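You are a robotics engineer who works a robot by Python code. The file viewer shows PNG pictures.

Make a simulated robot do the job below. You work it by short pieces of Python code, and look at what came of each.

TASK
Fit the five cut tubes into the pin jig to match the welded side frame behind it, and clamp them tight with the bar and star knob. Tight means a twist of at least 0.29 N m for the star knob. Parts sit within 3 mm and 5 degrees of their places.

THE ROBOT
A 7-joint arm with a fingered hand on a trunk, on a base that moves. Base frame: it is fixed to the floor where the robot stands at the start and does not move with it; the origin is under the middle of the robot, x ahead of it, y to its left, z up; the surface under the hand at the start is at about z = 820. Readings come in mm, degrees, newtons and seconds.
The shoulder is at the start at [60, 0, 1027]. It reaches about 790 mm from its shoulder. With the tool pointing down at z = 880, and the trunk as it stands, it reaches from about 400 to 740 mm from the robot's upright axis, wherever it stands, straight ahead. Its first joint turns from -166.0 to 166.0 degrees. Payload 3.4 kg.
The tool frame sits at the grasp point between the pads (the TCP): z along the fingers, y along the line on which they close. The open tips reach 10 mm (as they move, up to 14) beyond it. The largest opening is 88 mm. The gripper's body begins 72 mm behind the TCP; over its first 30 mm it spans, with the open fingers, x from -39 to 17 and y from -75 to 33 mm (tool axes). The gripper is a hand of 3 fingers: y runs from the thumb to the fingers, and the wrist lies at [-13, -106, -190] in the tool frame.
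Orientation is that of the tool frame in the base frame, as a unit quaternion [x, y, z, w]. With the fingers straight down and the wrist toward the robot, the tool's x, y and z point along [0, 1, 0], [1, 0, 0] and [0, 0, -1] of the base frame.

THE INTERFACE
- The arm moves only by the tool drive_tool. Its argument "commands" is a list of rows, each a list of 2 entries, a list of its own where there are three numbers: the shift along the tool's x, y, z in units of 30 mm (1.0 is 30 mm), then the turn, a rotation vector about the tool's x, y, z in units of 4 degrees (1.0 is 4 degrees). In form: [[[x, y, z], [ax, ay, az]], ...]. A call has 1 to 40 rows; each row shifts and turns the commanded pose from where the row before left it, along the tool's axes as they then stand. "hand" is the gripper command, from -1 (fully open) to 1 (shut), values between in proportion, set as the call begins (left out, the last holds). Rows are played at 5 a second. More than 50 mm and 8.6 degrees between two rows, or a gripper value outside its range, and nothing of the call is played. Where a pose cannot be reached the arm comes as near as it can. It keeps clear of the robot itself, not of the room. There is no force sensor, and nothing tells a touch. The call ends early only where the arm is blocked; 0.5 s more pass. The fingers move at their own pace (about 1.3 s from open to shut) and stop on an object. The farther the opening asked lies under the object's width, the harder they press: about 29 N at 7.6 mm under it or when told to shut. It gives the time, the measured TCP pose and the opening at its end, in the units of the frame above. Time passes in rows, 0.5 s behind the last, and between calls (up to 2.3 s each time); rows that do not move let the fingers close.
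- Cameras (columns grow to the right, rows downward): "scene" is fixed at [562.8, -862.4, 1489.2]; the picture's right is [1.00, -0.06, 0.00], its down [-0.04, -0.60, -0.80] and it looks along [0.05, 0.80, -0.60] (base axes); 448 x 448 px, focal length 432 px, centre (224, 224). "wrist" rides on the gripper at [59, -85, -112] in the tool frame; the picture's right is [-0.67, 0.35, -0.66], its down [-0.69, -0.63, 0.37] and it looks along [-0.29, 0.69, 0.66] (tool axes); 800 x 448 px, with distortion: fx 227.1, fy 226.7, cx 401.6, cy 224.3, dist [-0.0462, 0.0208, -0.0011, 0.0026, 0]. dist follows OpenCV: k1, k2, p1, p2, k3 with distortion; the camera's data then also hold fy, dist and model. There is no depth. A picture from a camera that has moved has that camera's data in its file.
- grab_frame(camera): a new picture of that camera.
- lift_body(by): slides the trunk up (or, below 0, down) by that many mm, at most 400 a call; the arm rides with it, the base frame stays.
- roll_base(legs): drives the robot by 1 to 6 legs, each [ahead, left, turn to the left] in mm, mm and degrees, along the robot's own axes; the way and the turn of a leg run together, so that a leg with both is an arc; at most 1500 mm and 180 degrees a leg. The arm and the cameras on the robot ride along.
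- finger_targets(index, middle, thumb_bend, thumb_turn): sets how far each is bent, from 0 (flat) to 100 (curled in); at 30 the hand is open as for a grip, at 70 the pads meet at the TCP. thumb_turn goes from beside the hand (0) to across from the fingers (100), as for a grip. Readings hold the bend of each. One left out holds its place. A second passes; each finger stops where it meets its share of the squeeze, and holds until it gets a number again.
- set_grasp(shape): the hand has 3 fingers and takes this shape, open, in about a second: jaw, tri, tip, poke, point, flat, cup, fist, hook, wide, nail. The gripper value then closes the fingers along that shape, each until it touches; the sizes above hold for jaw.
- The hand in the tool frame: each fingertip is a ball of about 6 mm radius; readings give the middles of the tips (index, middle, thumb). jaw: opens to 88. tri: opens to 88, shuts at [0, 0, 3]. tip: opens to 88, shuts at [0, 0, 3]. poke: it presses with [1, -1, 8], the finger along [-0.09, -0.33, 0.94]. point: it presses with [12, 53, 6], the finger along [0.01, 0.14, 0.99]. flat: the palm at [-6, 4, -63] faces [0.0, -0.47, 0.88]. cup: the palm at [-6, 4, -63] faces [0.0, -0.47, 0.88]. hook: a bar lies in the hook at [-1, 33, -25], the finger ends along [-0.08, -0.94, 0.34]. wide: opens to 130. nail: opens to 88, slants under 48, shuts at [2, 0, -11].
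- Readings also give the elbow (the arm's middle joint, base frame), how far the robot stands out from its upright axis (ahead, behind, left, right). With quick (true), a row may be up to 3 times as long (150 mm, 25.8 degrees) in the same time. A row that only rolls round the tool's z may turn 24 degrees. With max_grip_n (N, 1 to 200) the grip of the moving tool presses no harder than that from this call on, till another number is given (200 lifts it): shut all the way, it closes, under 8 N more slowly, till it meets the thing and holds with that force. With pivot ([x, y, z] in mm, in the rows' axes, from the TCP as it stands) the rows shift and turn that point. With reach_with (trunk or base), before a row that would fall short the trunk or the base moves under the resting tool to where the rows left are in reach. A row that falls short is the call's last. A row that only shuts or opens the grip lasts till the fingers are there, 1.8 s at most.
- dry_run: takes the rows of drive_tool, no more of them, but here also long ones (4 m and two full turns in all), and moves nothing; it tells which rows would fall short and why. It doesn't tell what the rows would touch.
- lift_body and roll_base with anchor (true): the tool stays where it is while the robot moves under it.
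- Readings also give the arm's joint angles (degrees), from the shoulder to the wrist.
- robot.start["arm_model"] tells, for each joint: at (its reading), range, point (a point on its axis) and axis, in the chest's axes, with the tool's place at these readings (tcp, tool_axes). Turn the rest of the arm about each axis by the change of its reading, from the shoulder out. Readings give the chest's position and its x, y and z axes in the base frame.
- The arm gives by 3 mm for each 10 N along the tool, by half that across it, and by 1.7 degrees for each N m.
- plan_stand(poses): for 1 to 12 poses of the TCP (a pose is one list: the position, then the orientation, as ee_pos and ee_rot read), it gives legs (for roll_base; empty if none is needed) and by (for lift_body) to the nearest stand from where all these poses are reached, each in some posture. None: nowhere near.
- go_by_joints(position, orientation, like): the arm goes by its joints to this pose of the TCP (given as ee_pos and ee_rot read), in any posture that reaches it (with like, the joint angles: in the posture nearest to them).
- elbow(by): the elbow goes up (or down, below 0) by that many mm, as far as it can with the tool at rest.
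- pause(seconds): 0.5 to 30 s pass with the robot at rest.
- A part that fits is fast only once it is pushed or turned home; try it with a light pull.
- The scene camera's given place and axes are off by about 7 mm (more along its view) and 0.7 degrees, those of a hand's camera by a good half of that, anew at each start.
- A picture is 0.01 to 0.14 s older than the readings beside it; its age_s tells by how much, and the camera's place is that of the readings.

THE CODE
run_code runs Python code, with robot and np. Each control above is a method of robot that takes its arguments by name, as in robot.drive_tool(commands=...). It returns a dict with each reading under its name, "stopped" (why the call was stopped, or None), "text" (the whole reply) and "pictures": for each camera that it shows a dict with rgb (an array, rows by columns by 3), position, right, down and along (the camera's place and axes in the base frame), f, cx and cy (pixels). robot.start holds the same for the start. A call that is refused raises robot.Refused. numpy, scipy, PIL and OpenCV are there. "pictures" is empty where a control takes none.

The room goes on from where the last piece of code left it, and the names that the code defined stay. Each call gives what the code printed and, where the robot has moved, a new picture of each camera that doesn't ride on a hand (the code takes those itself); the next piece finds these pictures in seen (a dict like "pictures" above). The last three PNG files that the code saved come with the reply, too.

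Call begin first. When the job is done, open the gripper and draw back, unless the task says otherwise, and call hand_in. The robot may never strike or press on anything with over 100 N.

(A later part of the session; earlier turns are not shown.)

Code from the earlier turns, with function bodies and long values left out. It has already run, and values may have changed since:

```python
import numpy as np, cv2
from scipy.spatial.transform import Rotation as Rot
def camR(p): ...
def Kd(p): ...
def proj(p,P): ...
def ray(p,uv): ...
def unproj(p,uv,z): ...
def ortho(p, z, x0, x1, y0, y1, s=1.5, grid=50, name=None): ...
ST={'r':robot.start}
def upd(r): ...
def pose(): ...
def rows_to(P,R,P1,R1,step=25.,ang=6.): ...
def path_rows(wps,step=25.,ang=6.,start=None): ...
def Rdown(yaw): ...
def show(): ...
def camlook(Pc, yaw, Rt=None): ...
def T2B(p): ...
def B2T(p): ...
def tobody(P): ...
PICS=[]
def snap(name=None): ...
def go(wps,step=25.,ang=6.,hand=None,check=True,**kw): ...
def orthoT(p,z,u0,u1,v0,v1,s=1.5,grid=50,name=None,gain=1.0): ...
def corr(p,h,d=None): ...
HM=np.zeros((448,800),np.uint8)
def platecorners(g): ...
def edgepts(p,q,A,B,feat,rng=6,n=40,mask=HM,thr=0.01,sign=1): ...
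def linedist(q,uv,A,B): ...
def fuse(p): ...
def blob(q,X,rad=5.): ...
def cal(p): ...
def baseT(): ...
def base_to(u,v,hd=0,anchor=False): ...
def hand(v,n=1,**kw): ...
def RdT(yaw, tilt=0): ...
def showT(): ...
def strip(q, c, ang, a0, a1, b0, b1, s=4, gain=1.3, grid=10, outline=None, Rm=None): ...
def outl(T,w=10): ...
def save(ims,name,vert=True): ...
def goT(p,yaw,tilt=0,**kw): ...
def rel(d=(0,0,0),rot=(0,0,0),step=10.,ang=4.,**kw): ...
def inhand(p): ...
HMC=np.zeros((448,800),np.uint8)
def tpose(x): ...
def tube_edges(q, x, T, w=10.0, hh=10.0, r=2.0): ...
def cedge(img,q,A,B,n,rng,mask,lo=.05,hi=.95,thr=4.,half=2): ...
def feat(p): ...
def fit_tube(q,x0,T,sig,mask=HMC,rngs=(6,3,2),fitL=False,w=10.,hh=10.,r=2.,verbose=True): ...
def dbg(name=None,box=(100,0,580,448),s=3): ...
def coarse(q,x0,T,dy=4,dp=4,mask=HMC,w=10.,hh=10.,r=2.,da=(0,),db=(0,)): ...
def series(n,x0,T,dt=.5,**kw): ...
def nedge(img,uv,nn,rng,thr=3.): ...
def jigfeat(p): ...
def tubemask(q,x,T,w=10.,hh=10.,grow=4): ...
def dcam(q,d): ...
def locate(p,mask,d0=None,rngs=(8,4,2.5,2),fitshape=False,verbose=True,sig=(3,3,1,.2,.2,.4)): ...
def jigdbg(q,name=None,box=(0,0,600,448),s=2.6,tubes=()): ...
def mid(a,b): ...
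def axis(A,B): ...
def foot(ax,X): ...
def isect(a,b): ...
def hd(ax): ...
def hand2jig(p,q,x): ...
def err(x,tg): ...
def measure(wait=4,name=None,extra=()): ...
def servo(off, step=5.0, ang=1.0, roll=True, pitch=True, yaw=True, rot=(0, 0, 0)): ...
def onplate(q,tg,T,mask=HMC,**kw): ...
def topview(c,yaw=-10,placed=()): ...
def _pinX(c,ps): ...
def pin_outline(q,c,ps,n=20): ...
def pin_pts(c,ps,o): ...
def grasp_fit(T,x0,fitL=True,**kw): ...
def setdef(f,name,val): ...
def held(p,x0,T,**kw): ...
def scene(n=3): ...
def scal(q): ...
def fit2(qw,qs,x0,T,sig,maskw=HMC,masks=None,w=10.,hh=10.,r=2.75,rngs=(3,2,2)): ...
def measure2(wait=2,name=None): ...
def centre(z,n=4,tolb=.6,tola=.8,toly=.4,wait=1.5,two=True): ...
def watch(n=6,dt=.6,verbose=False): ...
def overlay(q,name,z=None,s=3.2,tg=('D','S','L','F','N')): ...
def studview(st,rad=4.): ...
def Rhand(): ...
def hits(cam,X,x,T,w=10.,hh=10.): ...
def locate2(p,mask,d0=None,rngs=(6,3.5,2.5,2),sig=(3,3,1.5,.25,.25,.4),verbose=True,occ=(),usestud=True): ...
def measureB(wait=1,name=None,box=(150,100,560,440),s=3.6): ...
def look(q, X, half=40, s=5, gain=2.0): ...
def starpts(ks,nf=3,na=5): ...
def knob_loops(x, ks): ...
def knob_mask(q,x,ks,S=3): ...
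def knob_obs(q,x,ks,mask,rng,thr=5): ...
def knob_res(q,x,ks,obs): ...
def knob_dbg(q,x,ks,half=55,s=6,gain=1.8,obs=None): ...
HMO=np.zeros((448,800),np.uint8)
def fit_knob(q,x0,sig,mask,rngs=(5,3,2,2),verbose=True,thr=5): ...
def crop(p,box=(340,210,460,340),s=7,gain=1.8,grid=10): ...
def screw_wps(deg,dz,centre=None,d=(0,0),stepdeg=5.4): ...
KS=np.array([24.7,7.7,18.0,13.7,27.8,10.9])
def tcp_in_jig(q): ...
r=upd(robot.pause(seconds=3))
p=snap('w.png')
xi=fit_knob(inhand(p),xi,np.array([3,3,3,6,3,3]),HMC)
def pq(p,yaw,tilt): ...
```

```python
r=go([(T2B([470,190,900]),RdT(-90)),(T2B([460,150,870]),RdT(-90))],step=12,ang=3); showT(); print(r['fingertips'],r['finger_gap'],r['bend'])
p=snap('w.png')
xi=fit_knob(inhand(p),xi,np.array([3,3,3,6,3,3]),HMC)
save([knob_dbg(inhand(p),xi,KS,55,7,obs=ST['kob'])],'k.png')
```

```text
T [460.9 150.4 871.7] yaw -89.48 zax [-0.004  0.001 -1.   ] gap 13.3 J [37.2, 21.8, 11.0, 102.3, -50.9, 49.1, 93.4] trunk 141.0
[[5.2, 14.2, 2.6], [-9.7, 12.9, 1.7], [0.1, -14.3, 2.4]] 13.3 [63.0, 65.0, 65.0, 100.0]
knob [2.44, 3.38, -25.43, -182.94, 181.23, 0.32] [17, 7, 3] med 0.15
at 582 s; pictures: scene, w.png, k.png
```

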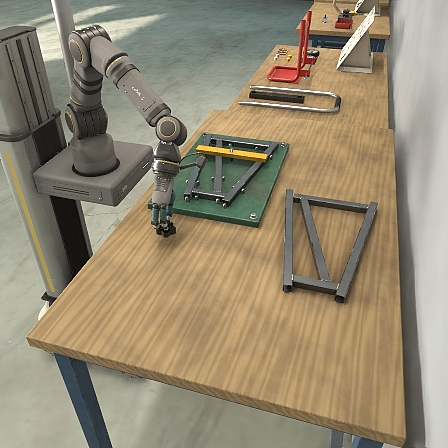

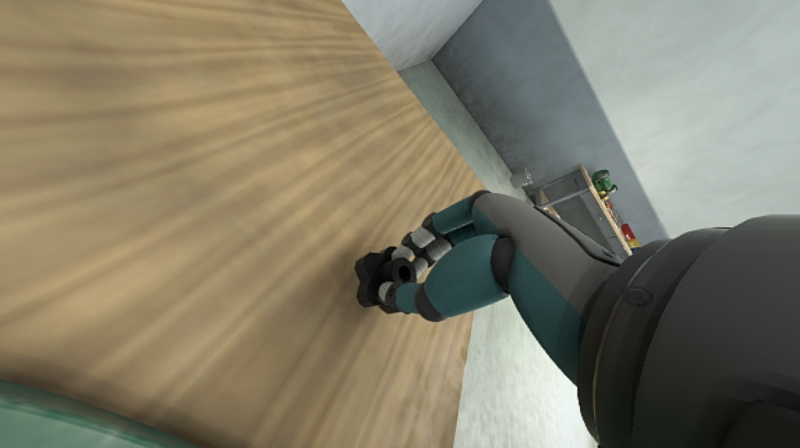

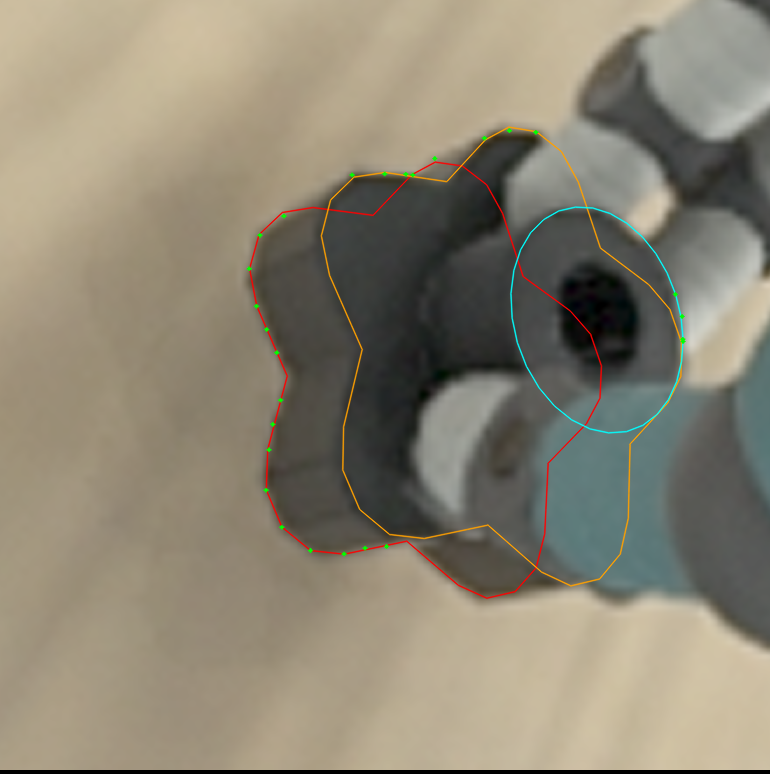

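```python
r=base_to(-80,260,0,anchor=True); showT(); print(r['fingertips'],r['finger_gap'],r['bend'])
for t in (60,75,90):
    rows=path_rows([(T2B([450,140,890]),RdT(-90,30)),(T2B([440,140,880]),RdT(-90,t)),(T2B([440,140,845]),RdT(-90,t))],15,5)
    print(t,len(rows),robot.dry_run(commands=rows)['text'])
p=snap('w.png')
```

```text
base [-81.1 262.9  -0.7]
T [456.6 150.2 870.8] yaw -89.71 zax [ 0.  0. -1.] gap 13.0 J [13.8, 34.9, 19.1, 83.9, -50.8, 72.7, 111.6] trunk 140.0
[[5.2, 14.2, 2.6], [-10.2, 13.1, 1.9], [0.1, -14.3, 2.4]] 13.0 [63.0, 65.0, 65.0, 100.0]
60 16 every row is in reach
fingertips at the last pose, as now bent (base frame): [[461.0, -35.0, 849.0], [453.0, -31.0, 835.0], [468.0, -8.0, 844.0]]
75 20 every row is in reach
fingertips at the last pose, as now bent (base frame): [[460.0, -35.0, 850.0], [456.0, -32.0, 834.0], [468.0, -8.0, 845.0]]
90 23 every row is in reach
fingertips at the last pose, as now bent (base frame): [[459.0, -34.0, 850.0], [458.0, -33.0, 834.0], [469.0, -8.0, 845.0]]
at 587 s; pictures: scene, w.png
```

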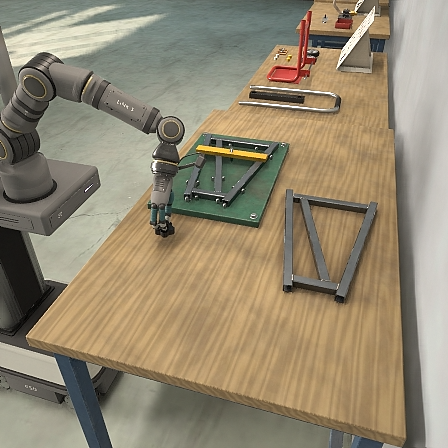

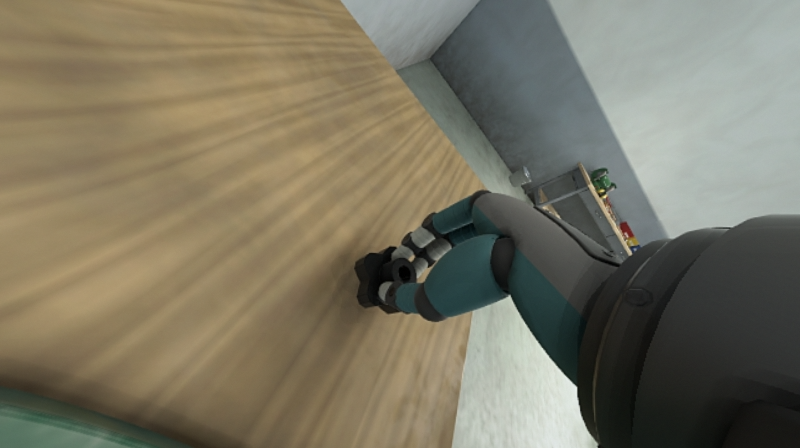

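```python
r=go([(T2B([450,140,878]),RdT(-90,35)),(T2B([440,140,878]),RdT(-90,75))],step=10,ang=3.5); showT(); print(r['fingertips'],r['finger_gap'],r['bend'],B2T(np.array(r['elbow'])))
p=snap('w.png')
xi=fit_knob(inhand(p),xi,np.array([3,3,3,6,3,3]),HMC)
s=scene(3)
save([knob_dbg(inhand(p),xi,KS,55,5,obs=ST['kob']),crop(s,(40,120,220,280),5,1.3,0)],'k.png',False)
```

```text
T [441.1 140.9 880. ] yaw -90.02 zax [ 0.966 -0.001 -0.259] gap 13.0 J [-66.8, 63.4, -69.1, 136.1, 30.5, -31.3, 124.7] trunk 140.0
[[5.2, 14.2, 2.6], [-10.2, 13.1, 1.9], [0.1, -14.3, 2.4]] 13.0 [63.0, 65.0, 65.0, 100.0] [ 106.46925441  465.33049316 1080.1       ]
knob [3.27, 2.39, -25.55, -184.64, 178.73, 0.61] [17, 6, 3] med 0.18
at 593 s; pictures: scene, w.png, k.png
```

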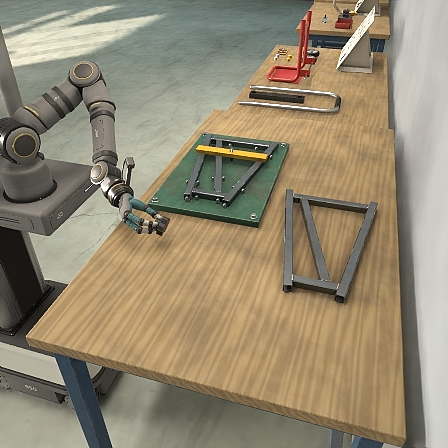

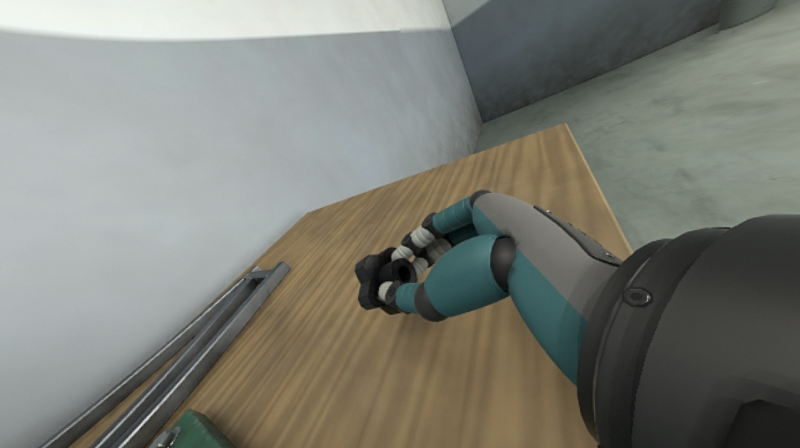

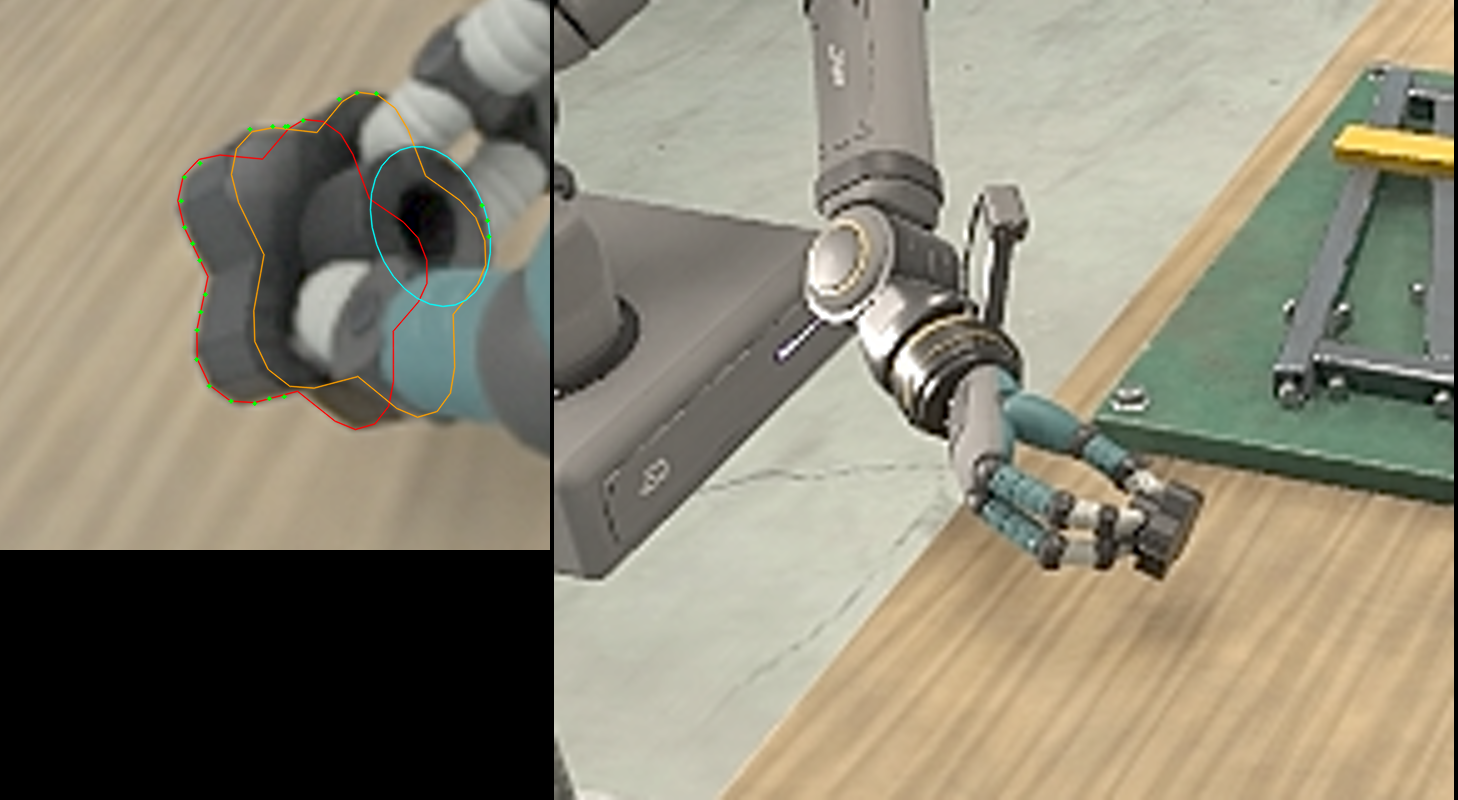

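```python
r=go([(T2B([420,140,868]),RdT(-90,77)),(T2B([420,140,853]),RdT(-90,77))],step=6,ang=3); showT(); print(r['fingertips'],r['finger_gap'],r['bend'],B2T(np.array(r['elbow'])))
p=snap('w.png')
xi=fit_knob(inhand(p),xi,np.array([3,3,3,6,3,3]),HMC)
s=scene(3)
save([knob_dbg(inhand(p),xi,KS,55,5,obs=ST['kob']),crop(s,(60,160,200,280),6,1.3,0)],'k.png',False)
```

```text
T [417.9 140.4 852.2] yaw -90.19 zax [ 0.972 -0.002 -0.233] gap 13.0 J [-66.5, 68.2, -63.2, 139.0, 35.6, -36.9, 128.9] trunk 140.0
[[5.2, 14.2, 2.6], [-10.2, 13.1, 1.9], [0.1, -14.3, 2.4]] 13.0 [63.0, 65.0, 65.0, 100.0] [ 108.53931095  472.47716133 1062.        ]
knob [3.58, 2.57, -25.97, -184.86, 178.67, 0.69] [18, 6, 3] med 0.20
at 595 s; pictures: scene, w.png, k.png
```

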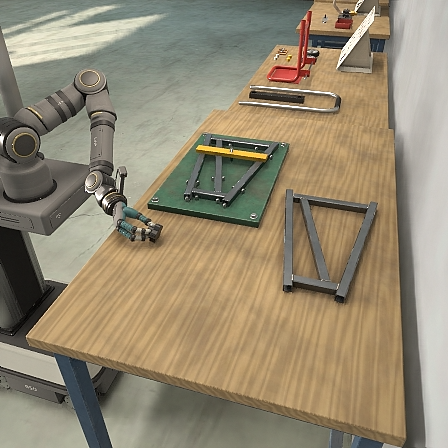

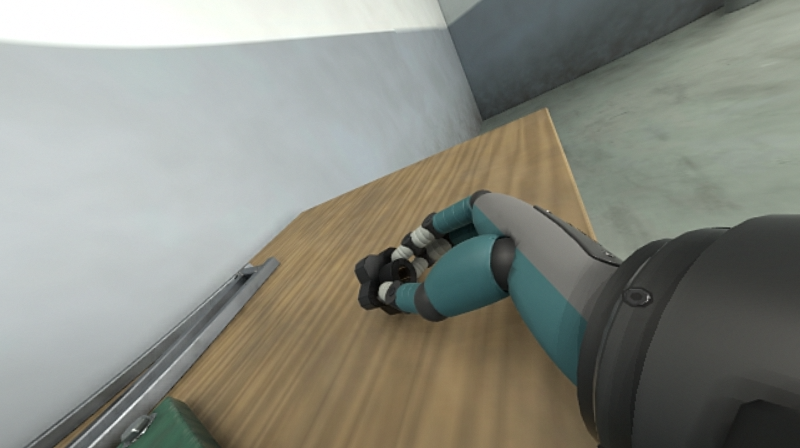

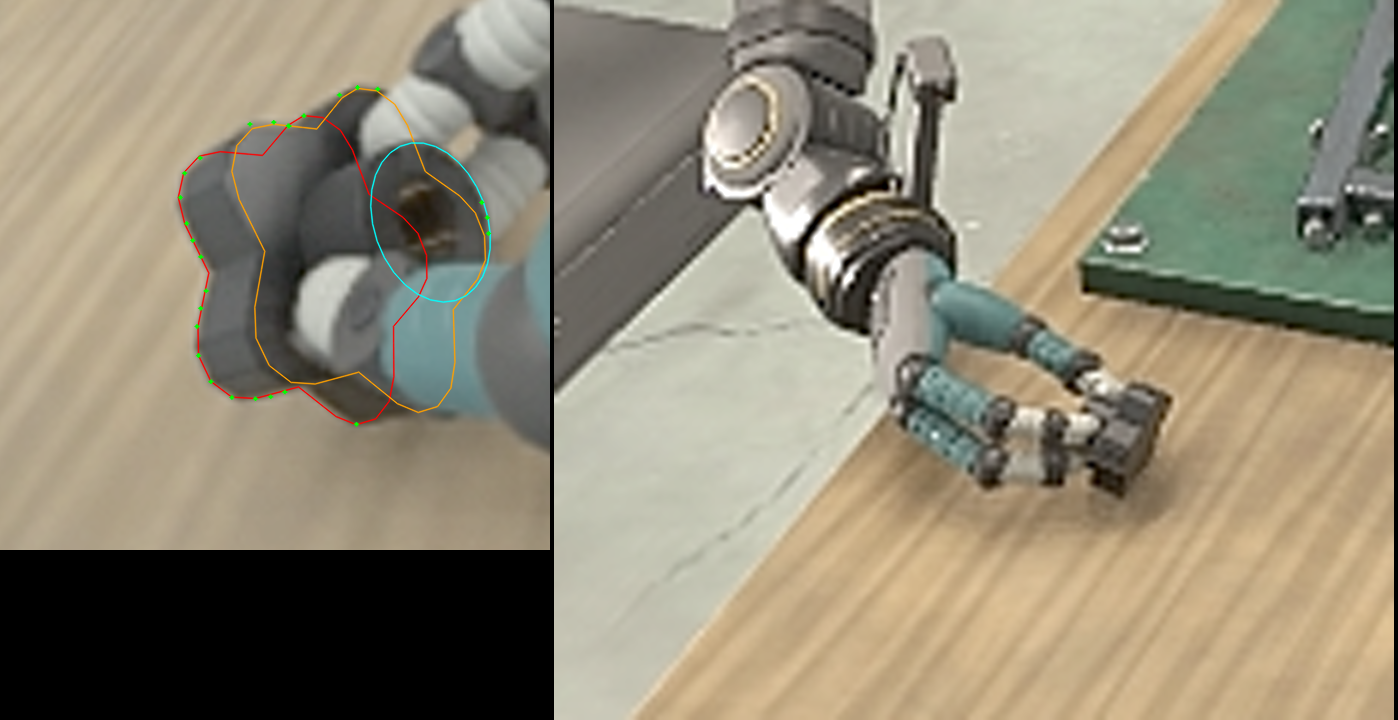

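```python
r=rel([0,0,-4],step=1.5); showT(); print(r['fingertips'],r['finger_gap'],r['bend'])
p=snap('w.png')
xi=fit_knob(inhand(p),xi,np.array([3,3,3,6,6,6]),HMC)
s=scene(3)
save([knob_dbg(inhand(p),xi,KS,55,5,obs=ST['kob']),crop(s,(60,160,200,280),6,1.3,0)],'k.png',False)
```

```text
T [418.6 138.6 849.4] yaw -90.19 zax [ 0.973 -0.002 -0.231] gap 13.0 J [-66.0, 68.7, -62.5, 138.7, 36.0, -37.3, 129.0] trunk 140.0
[[5.2, 14.2, 2.6], [-10.2, 13.1, 1.9], [1.2, -14.0, 2.8]] 13.0 [63.0, 65.0, 65.0, 100.0]
knob [2.07, 2.98, -25.24, -184.18, 181.04, 0.18] [17, 7, 3] med 0.18
at 596 s; pictures: scene, w.png, k.png
```

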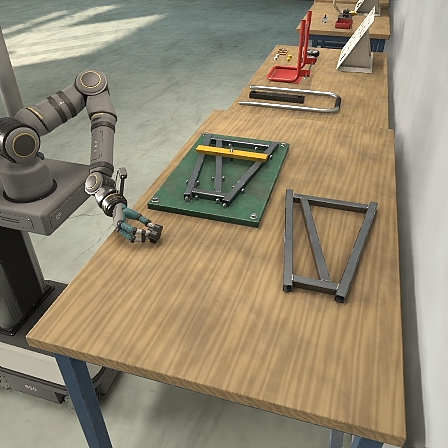

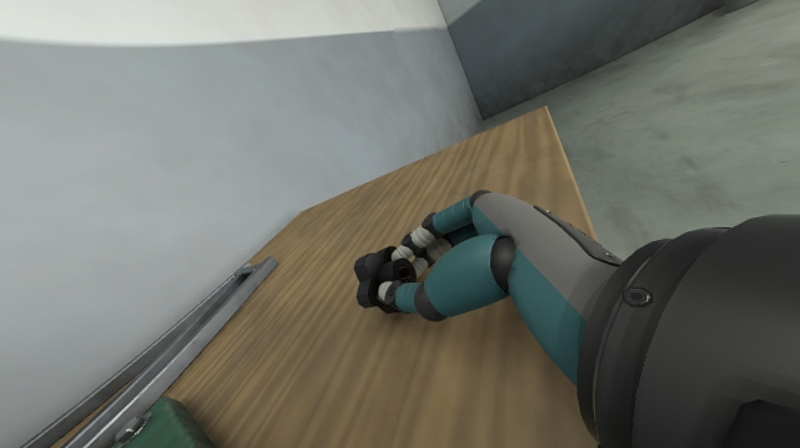

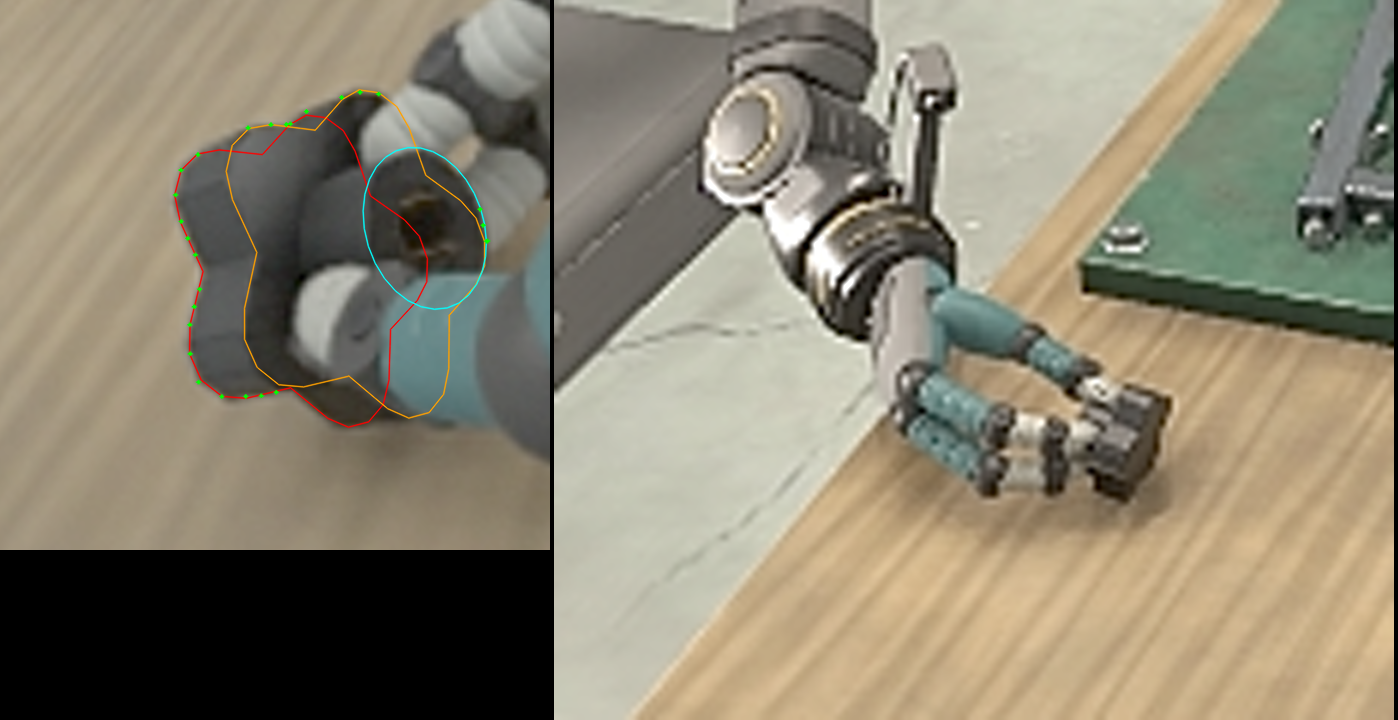

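```python
ims=[]
for v in (61,57,48,35):
    r=upd(robot.finger_targets(index=v,middle=v,thumb_bend=v)); print(r['fingertips'],r['finger_gap'],r['bend'])
    p=snap(); ims.append(crop(p,(330,200,490,360),3,1.8,0))
s=scene(3)
save(ims,'k.png',False); save([crop(s,(60,160,200,280),6,1.3,0)],'s.png')
```

```text
[[5.5, 15.7, 2.3], [-11.4, 16.0, 1.8], [-1.2, -18.4, 3.3]] 20.1 [62.0, 62.0, 59.0, 100.0]
[[5.2, 20.8, 3.8], [-8.6, 21.0, 2.9], [0.1, -22.1, 3.0]] 28.0 [56.0, 56.0, 57.0, 100.0]
[[4.6, 29.0, 4.0], [-9.3, 31.0, 3.0], [-1.3, -30.8, 3.2]] 45.4 [48.0, 48.0, 48.0, 100.0]
[[4.6, 45.0, 4.2], [-9.9, 44.0, 2.8], [-5.0, -43.4, 2.2]] 75.1 [33.0, 35.0, 33.0, 100.0]
at 600 s; pictures: scene, k.png, s.png
```

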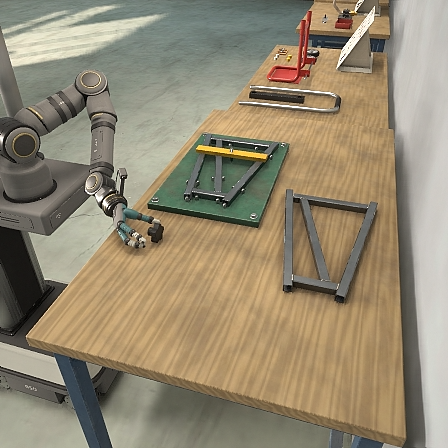

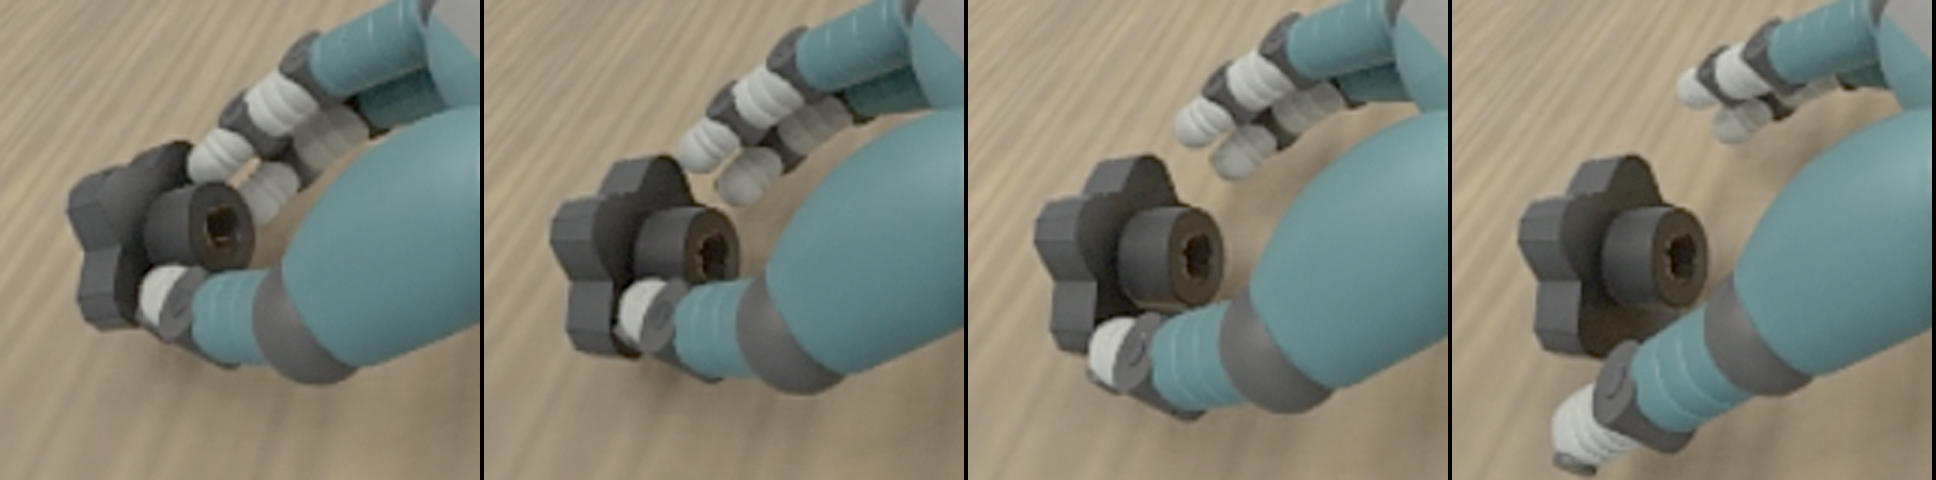

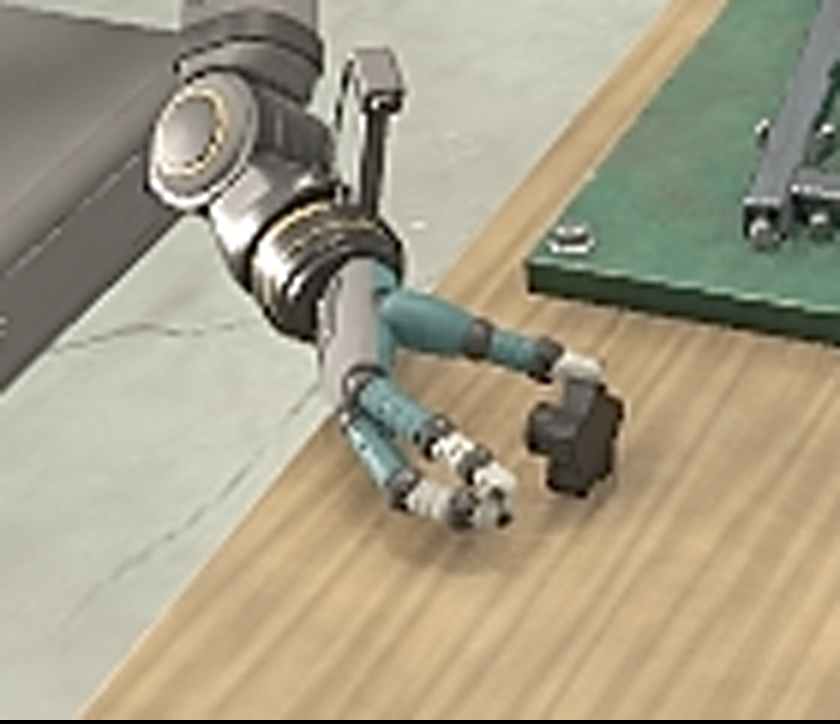

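```python
p=snap(); P0=PICS[-1]
r=go([(T2B([415,139,905]),RdT(-90,76)),(T2B([440,140,915]),RdT(-90,0))],step=15,ang=5); showT()
r=goT([420,142,900],0,ang=6); showT()
p=snap('w.png')
```

```text
T [439.3 140.3 913.2] yaw -89.94 zax [ 0.003 -0.004 -1.   ] gap 74.4 J [-41.1, 41.2, -61.0, 86.5, -1.3, 62.3, 79.8] trunk 140.0
T [421.7 143.4 900.8] yaw 0.06 zax [ 0.  0. -1.] gap 74.4 J [2.9, 10.7, -19.2, 111.9, 37.3, 27.7, -50.5] trunk 140.0
at 608 s; pictures: scene, w.png
```

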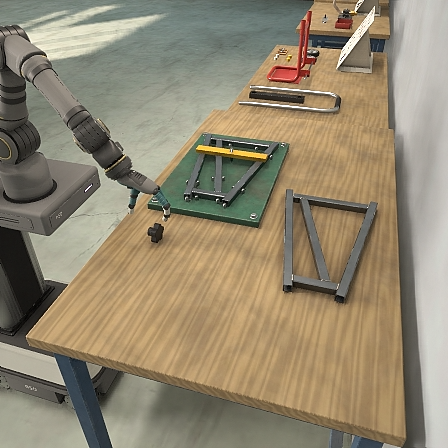

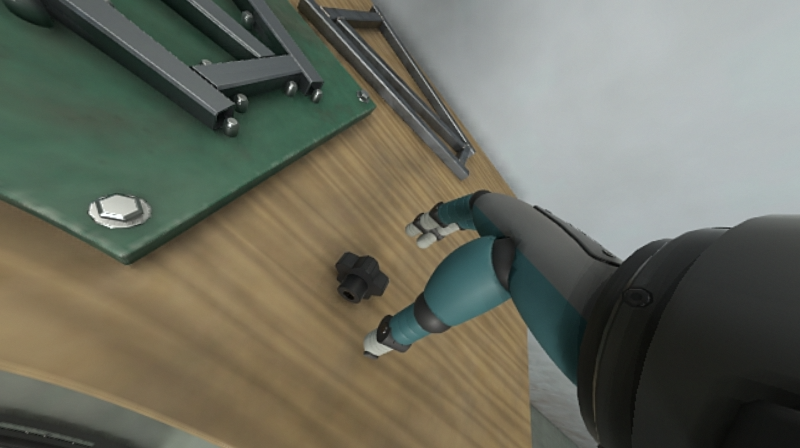

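```python
q=cal(p)
xe=fit_knob(q,[437.6,139,842,180,0,90],np.array([6,6,1.5,10,10,1]),None,rngs=(9,6,3,2,2))
R=Rot.from_rotvec(np.radians([xe[4],xe[5],0])).as_matrix(); print('normal',R[:,2].round(3), 'lobe',(R@Rot.from_euler('z',xe[3],degrees=True).as_matrix())[:,0].round(3))
save([knob_dbg(q,xe,KS,45,8,obs=ST['kob'])],'k.png')
```

```text
knob [443.87, 143.21, 840.6, 159.83, 3.42, 89.62] [21, 20, 19] med 0.19
normal [ 0.999 -0.038  0.006] lobe [0.007 0.309 0.951]
at 608 s; pictures: k.png
```

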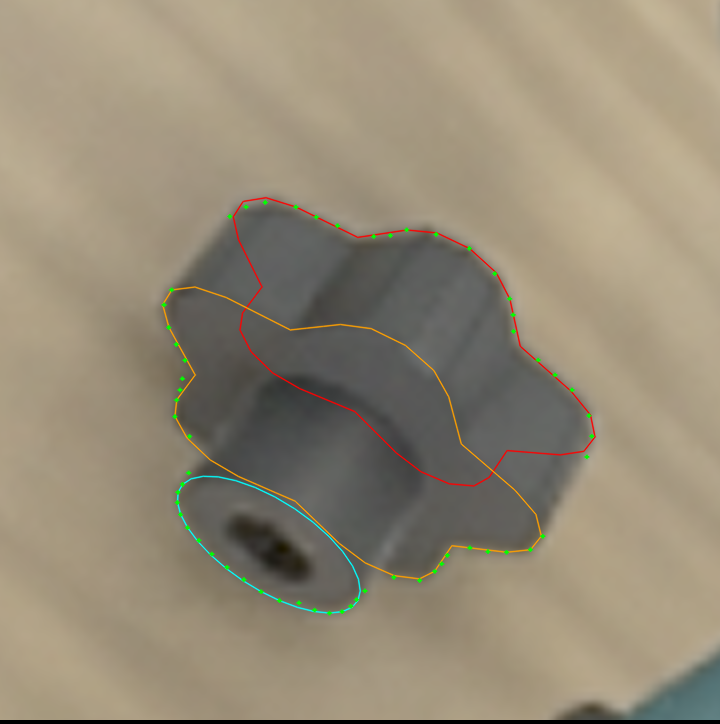

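```python
q0=cal(P0)
x0=fit_knob(q0,xe-[4,3,0,0,0,0],np.array([6,6,6,10,10,3]),None,rngs=(9,6,3,2,2))
d0=knob_dbg(q0,x0,KS,55,6,obs=ST['kob'])
x1=fit_knob(q,xe,np.array([6,6,8,10,10,1]),None,rngs=(3,2,2))
s=scene(5); sq=scal(s)
save([d0,knob_dbg(sq,x1,KS,22,15),crop(s,(134,210,178,254),15,1.8,0)],'k.png',False)
```

```text
knob [443.67, 140.88, 840.91, 157.99, 4.68, 90.11] [21, 15, 15] med 0.20
knob [444.02, 143.09, 840.29, 159.47, 3.62, 89.75] [21, 20, 19] med 0.18
at 608 s; pictures: k.png
```

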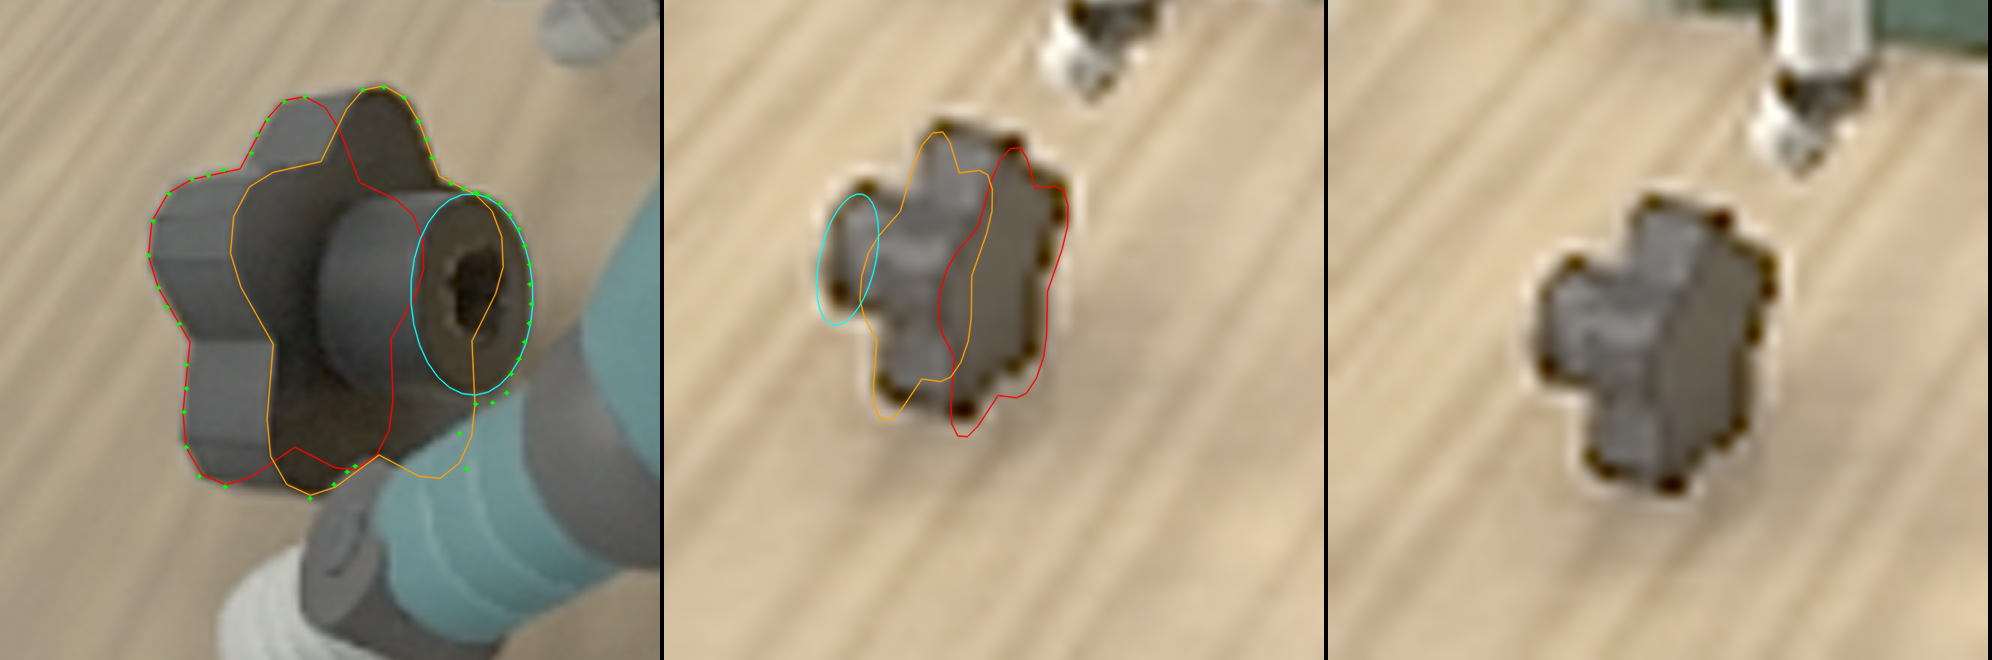

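```python
r=go([(T2B([412,145.7,885]),RdT(-2)),(T2B([412,146.5,860]),RdT(-2))],step=8); showT(); print(r['fingertips'])
p=snap('w.png'); q=cal(p)
x1=fit_knob(q,x1,np.array([6,6,4,10,10,1]),HM,rngs=(6,3,2,2))
P,R=pose(); print([B2T(P+R@np.array(t)).round(1) for t in r['fingertips']])
save([knob_dbg(q,x1,KS,60,6,obs=ST['kob'])],'k.png')
```

```text
T [411.2 145.1 858. ] yaw -2.07 zax [ 0.002 -0.001 -1.   ] gap 74.4 J [6.2, 12.8, -15.2, 118.0, 47.3, 20.0, -59.7] trunk 140.0
[[4.3, 44.3, 2.5], [-9.9, 44.0, 2.8], [-5.0, -43.4, 2.2]]
knob [444.25, 142.99, 839.89, 160.11, 3.31, 89.45] [9, 16, 17] med 0.19
[array([455.6, 147.8, 855.6]), array([454.8, 133.7, 855.3]), array([367.6, 141.7, 855.7])]
at 610 s; pictures: scene, w.png, k.png
```

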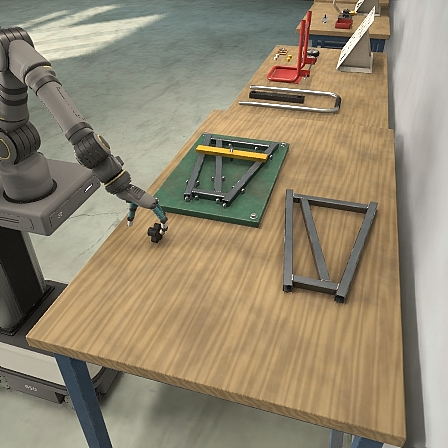

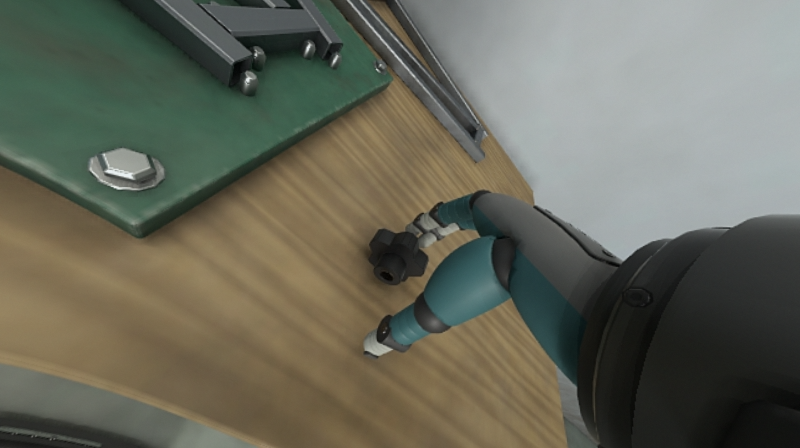

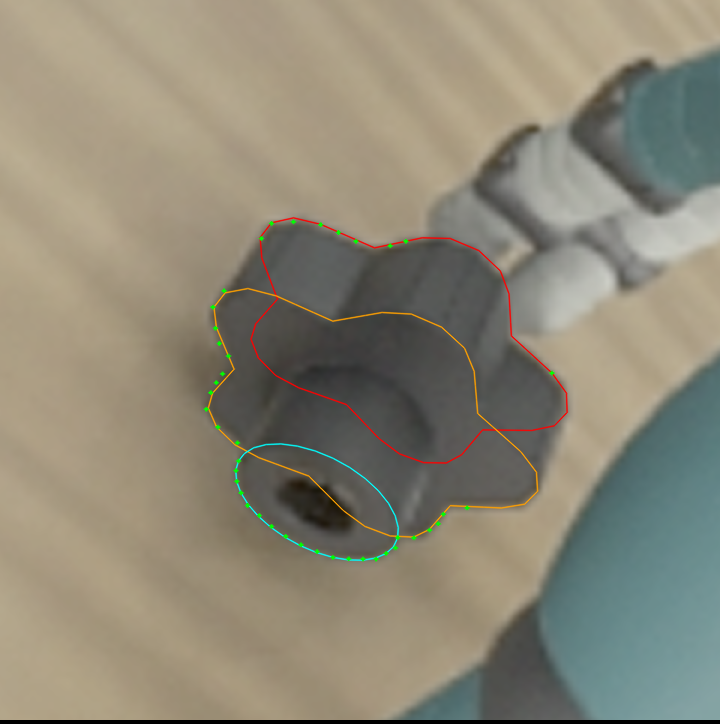

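```python
ims=[]
r=rel([-2,2.2,0.3],step=2); showT()
r=rel([-17,0.6,0],step=2); showT()
p=snap(); ims.append(crop(p,(330,180,490,340),4,1.8,0))
s=scene(3); ims.append(crop(s,(125,200,185,260),10,1.8,0))
save(ims,'k.png',False)
```

```text
T [410.  146.6 859.5] yaw -2.07 zax [ 0.002 -0.001 -1.   ] gap 74.4 J [5.9, 12.5, -15.3, 118.3, 47.0, 19.9, -59.2] trunk 140.0
T [391.7 148.7 859.9] yaw -2.07 zax [ 0.002 -0.001 -1.   ] gap 74.4 J [6.6, 9.1, -15.0, 122.5, 47.8, 19.1, -61.2] trunk 140.0
at 613 s; pictures: scene, k.png
```

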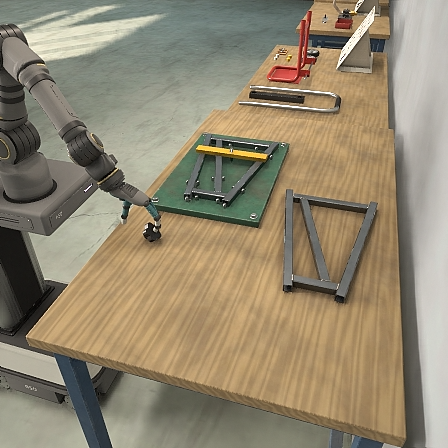

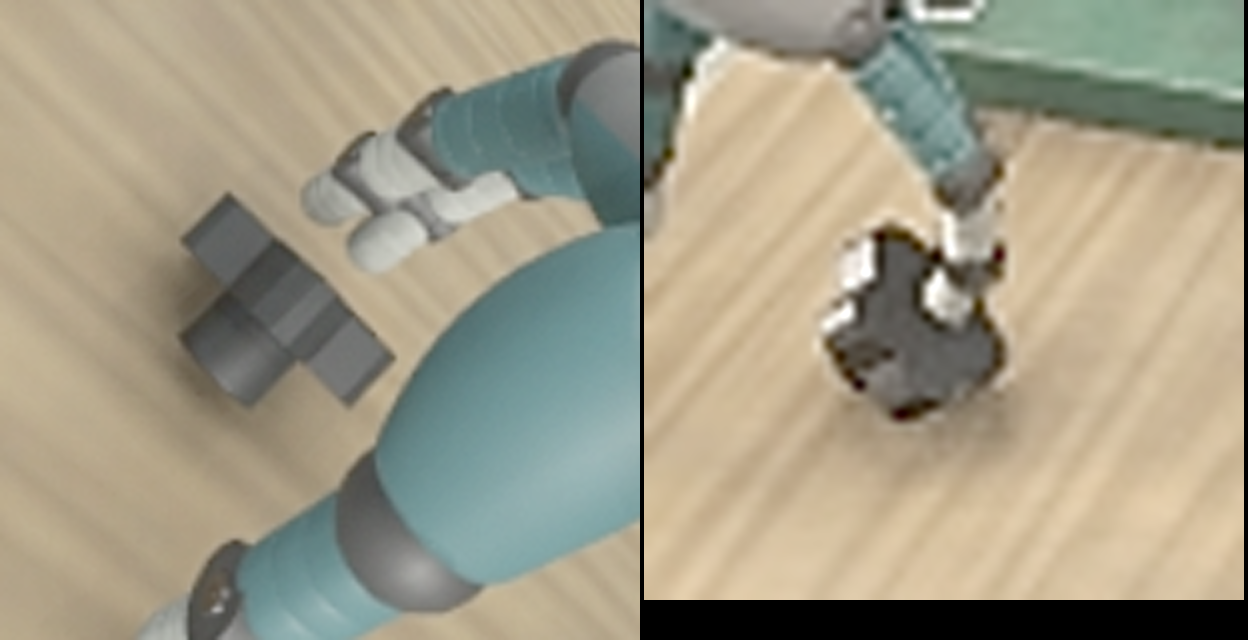

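```python
q=cal(p)
x2=fit_knob(q,[429,143,845,160,3,55],np.array([6,6,4,10,10,5]),HM,rngs=(9,6,3,2,2))
R=Rot.from_rotvec(np.radians([x2[4],x2[5],0])).as_matrix(); nrm=R[:,2]; print('normal',nrm.round(3))
P,Rr=pose(); tips=[B2T(P+Rr@np.array(t)) for t in ST['r']['fingertips']]
print([t.round(1) for t in tips],[((t-x2[:3])@nrm).round(1) for t in tips])
hubc=x2[:3]-27.8*nrm; dn=np.array([0,0,-1.])+nrm*nrm[2]; dn/=np.linalg.norm(dn); B=hubc+10.9*dn; print('B',B.round(1))
save([knob_dbg(q,x2,KS,60,6,obs=ST['kob'])],'k.png')
```

```text
knob [428.13, 142.46, 845.67, 158.71, 2.74, 49.64] [15, 7, 17] med 0.15
normal [ 0.762 -0.042  0.647]
[array([436.1, 151.3, 857.5]), array([435.3, 137.2, 857.2]), array([348.1, 145.2, 857.6])] [np.float64(13.3), np.float64(13.1), np.float64(-53.3)]
B [414.  143.2 819.4]
at 613 s; pictures: k.png
```

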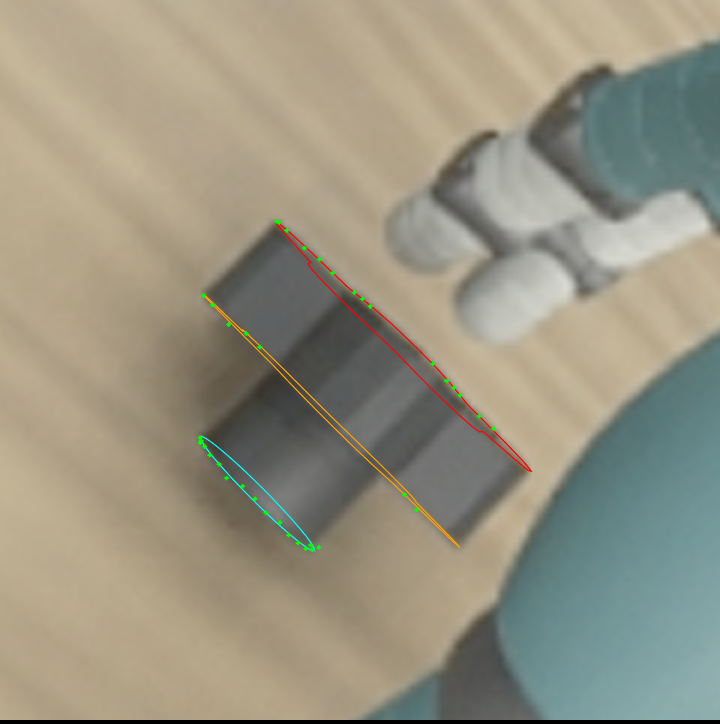

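```python
P,Rr=pose(); PT=B2T(P); tm=(tips[0]+tips[1])/2
pts=[(426.2,857.4),(421,858.7),(414,859.3),(405,858.8)]
r=go([(T2B(PT+[u-tm[0],-0.5,z-tm[2]]),Rr) for u,z in pts],step=1.6,check=False); showT()
ims=[]
p=snap(); ims.append(crop(p,(330,180,490,340),4,1.8,0))
s=scene(3); ims.append(crop(s,(115,200,175,260),10,1.8,0))
save(ims,'k.png',False)
```

```text
T [362.  146.4 861.4] yaw -2.07 zax [ 0.002 -0.001 -1.   ] gap 74.5 J [8.2, 3.4, -15.5, 129.1, 49.0, 18.8, -65.2] trunk 140.0
at 618 s; pictures: scene, k.png
```

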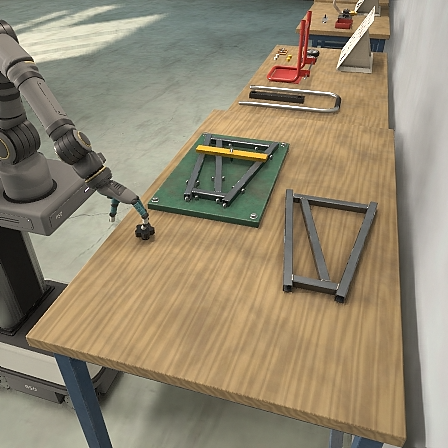

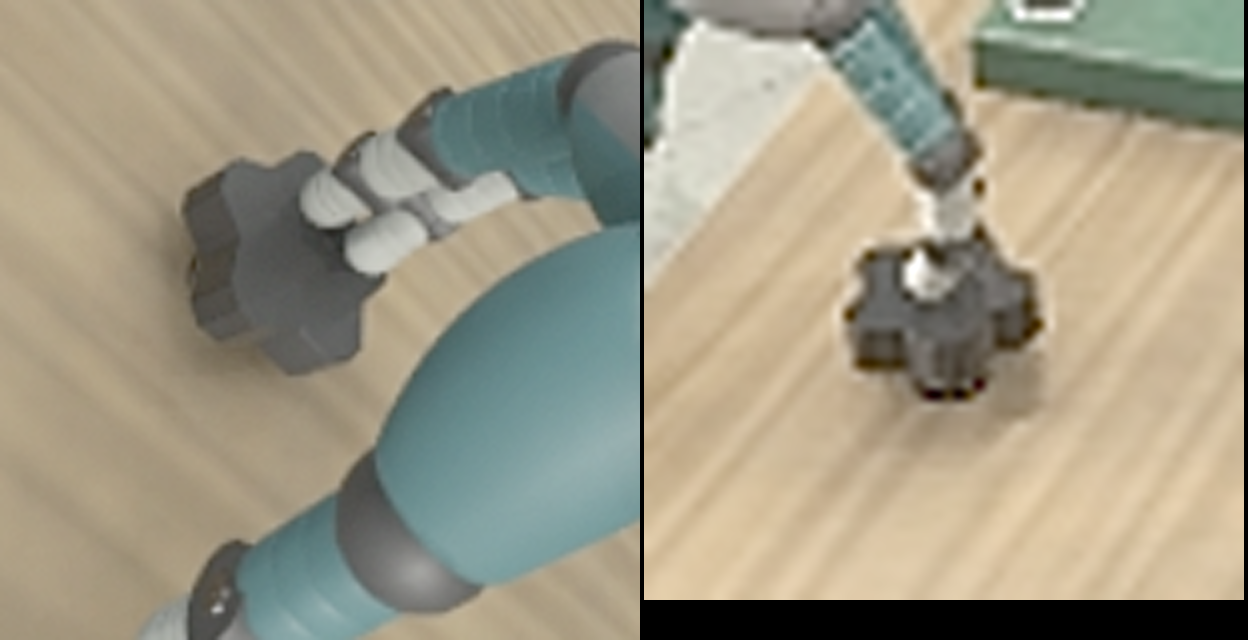

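```python
r=rel([0,0,12],step=4); r=goT([404.5,143,872],0,step=12); showT()
p=snap('w.png'); q=cal(p)
x3=fit_knob(q,[403,143,847.2,158,0,0],np.array([6,6,3,15,.5,.5]),HM,rngs=(9,6,3,2,2))
save([knob_dbg(q,x3,KS,60,6,obs=ST['kob'])],'k.png')
```

```text
T [405.9 142.  872.4] yaw 0.31 zax [-0.002  0.001 -1.   ] gap 74.5 J [7.6, 10.7, -14.9, 117.6, 44.4, 23.3, -59.4] trunk 140.0
knob [404.14, 142.49, 845.95, 160.65, -0.03, -0.02] [21, 20, 1] med 0.18
at 620 s; pictures: scene, w.png, k.png
```

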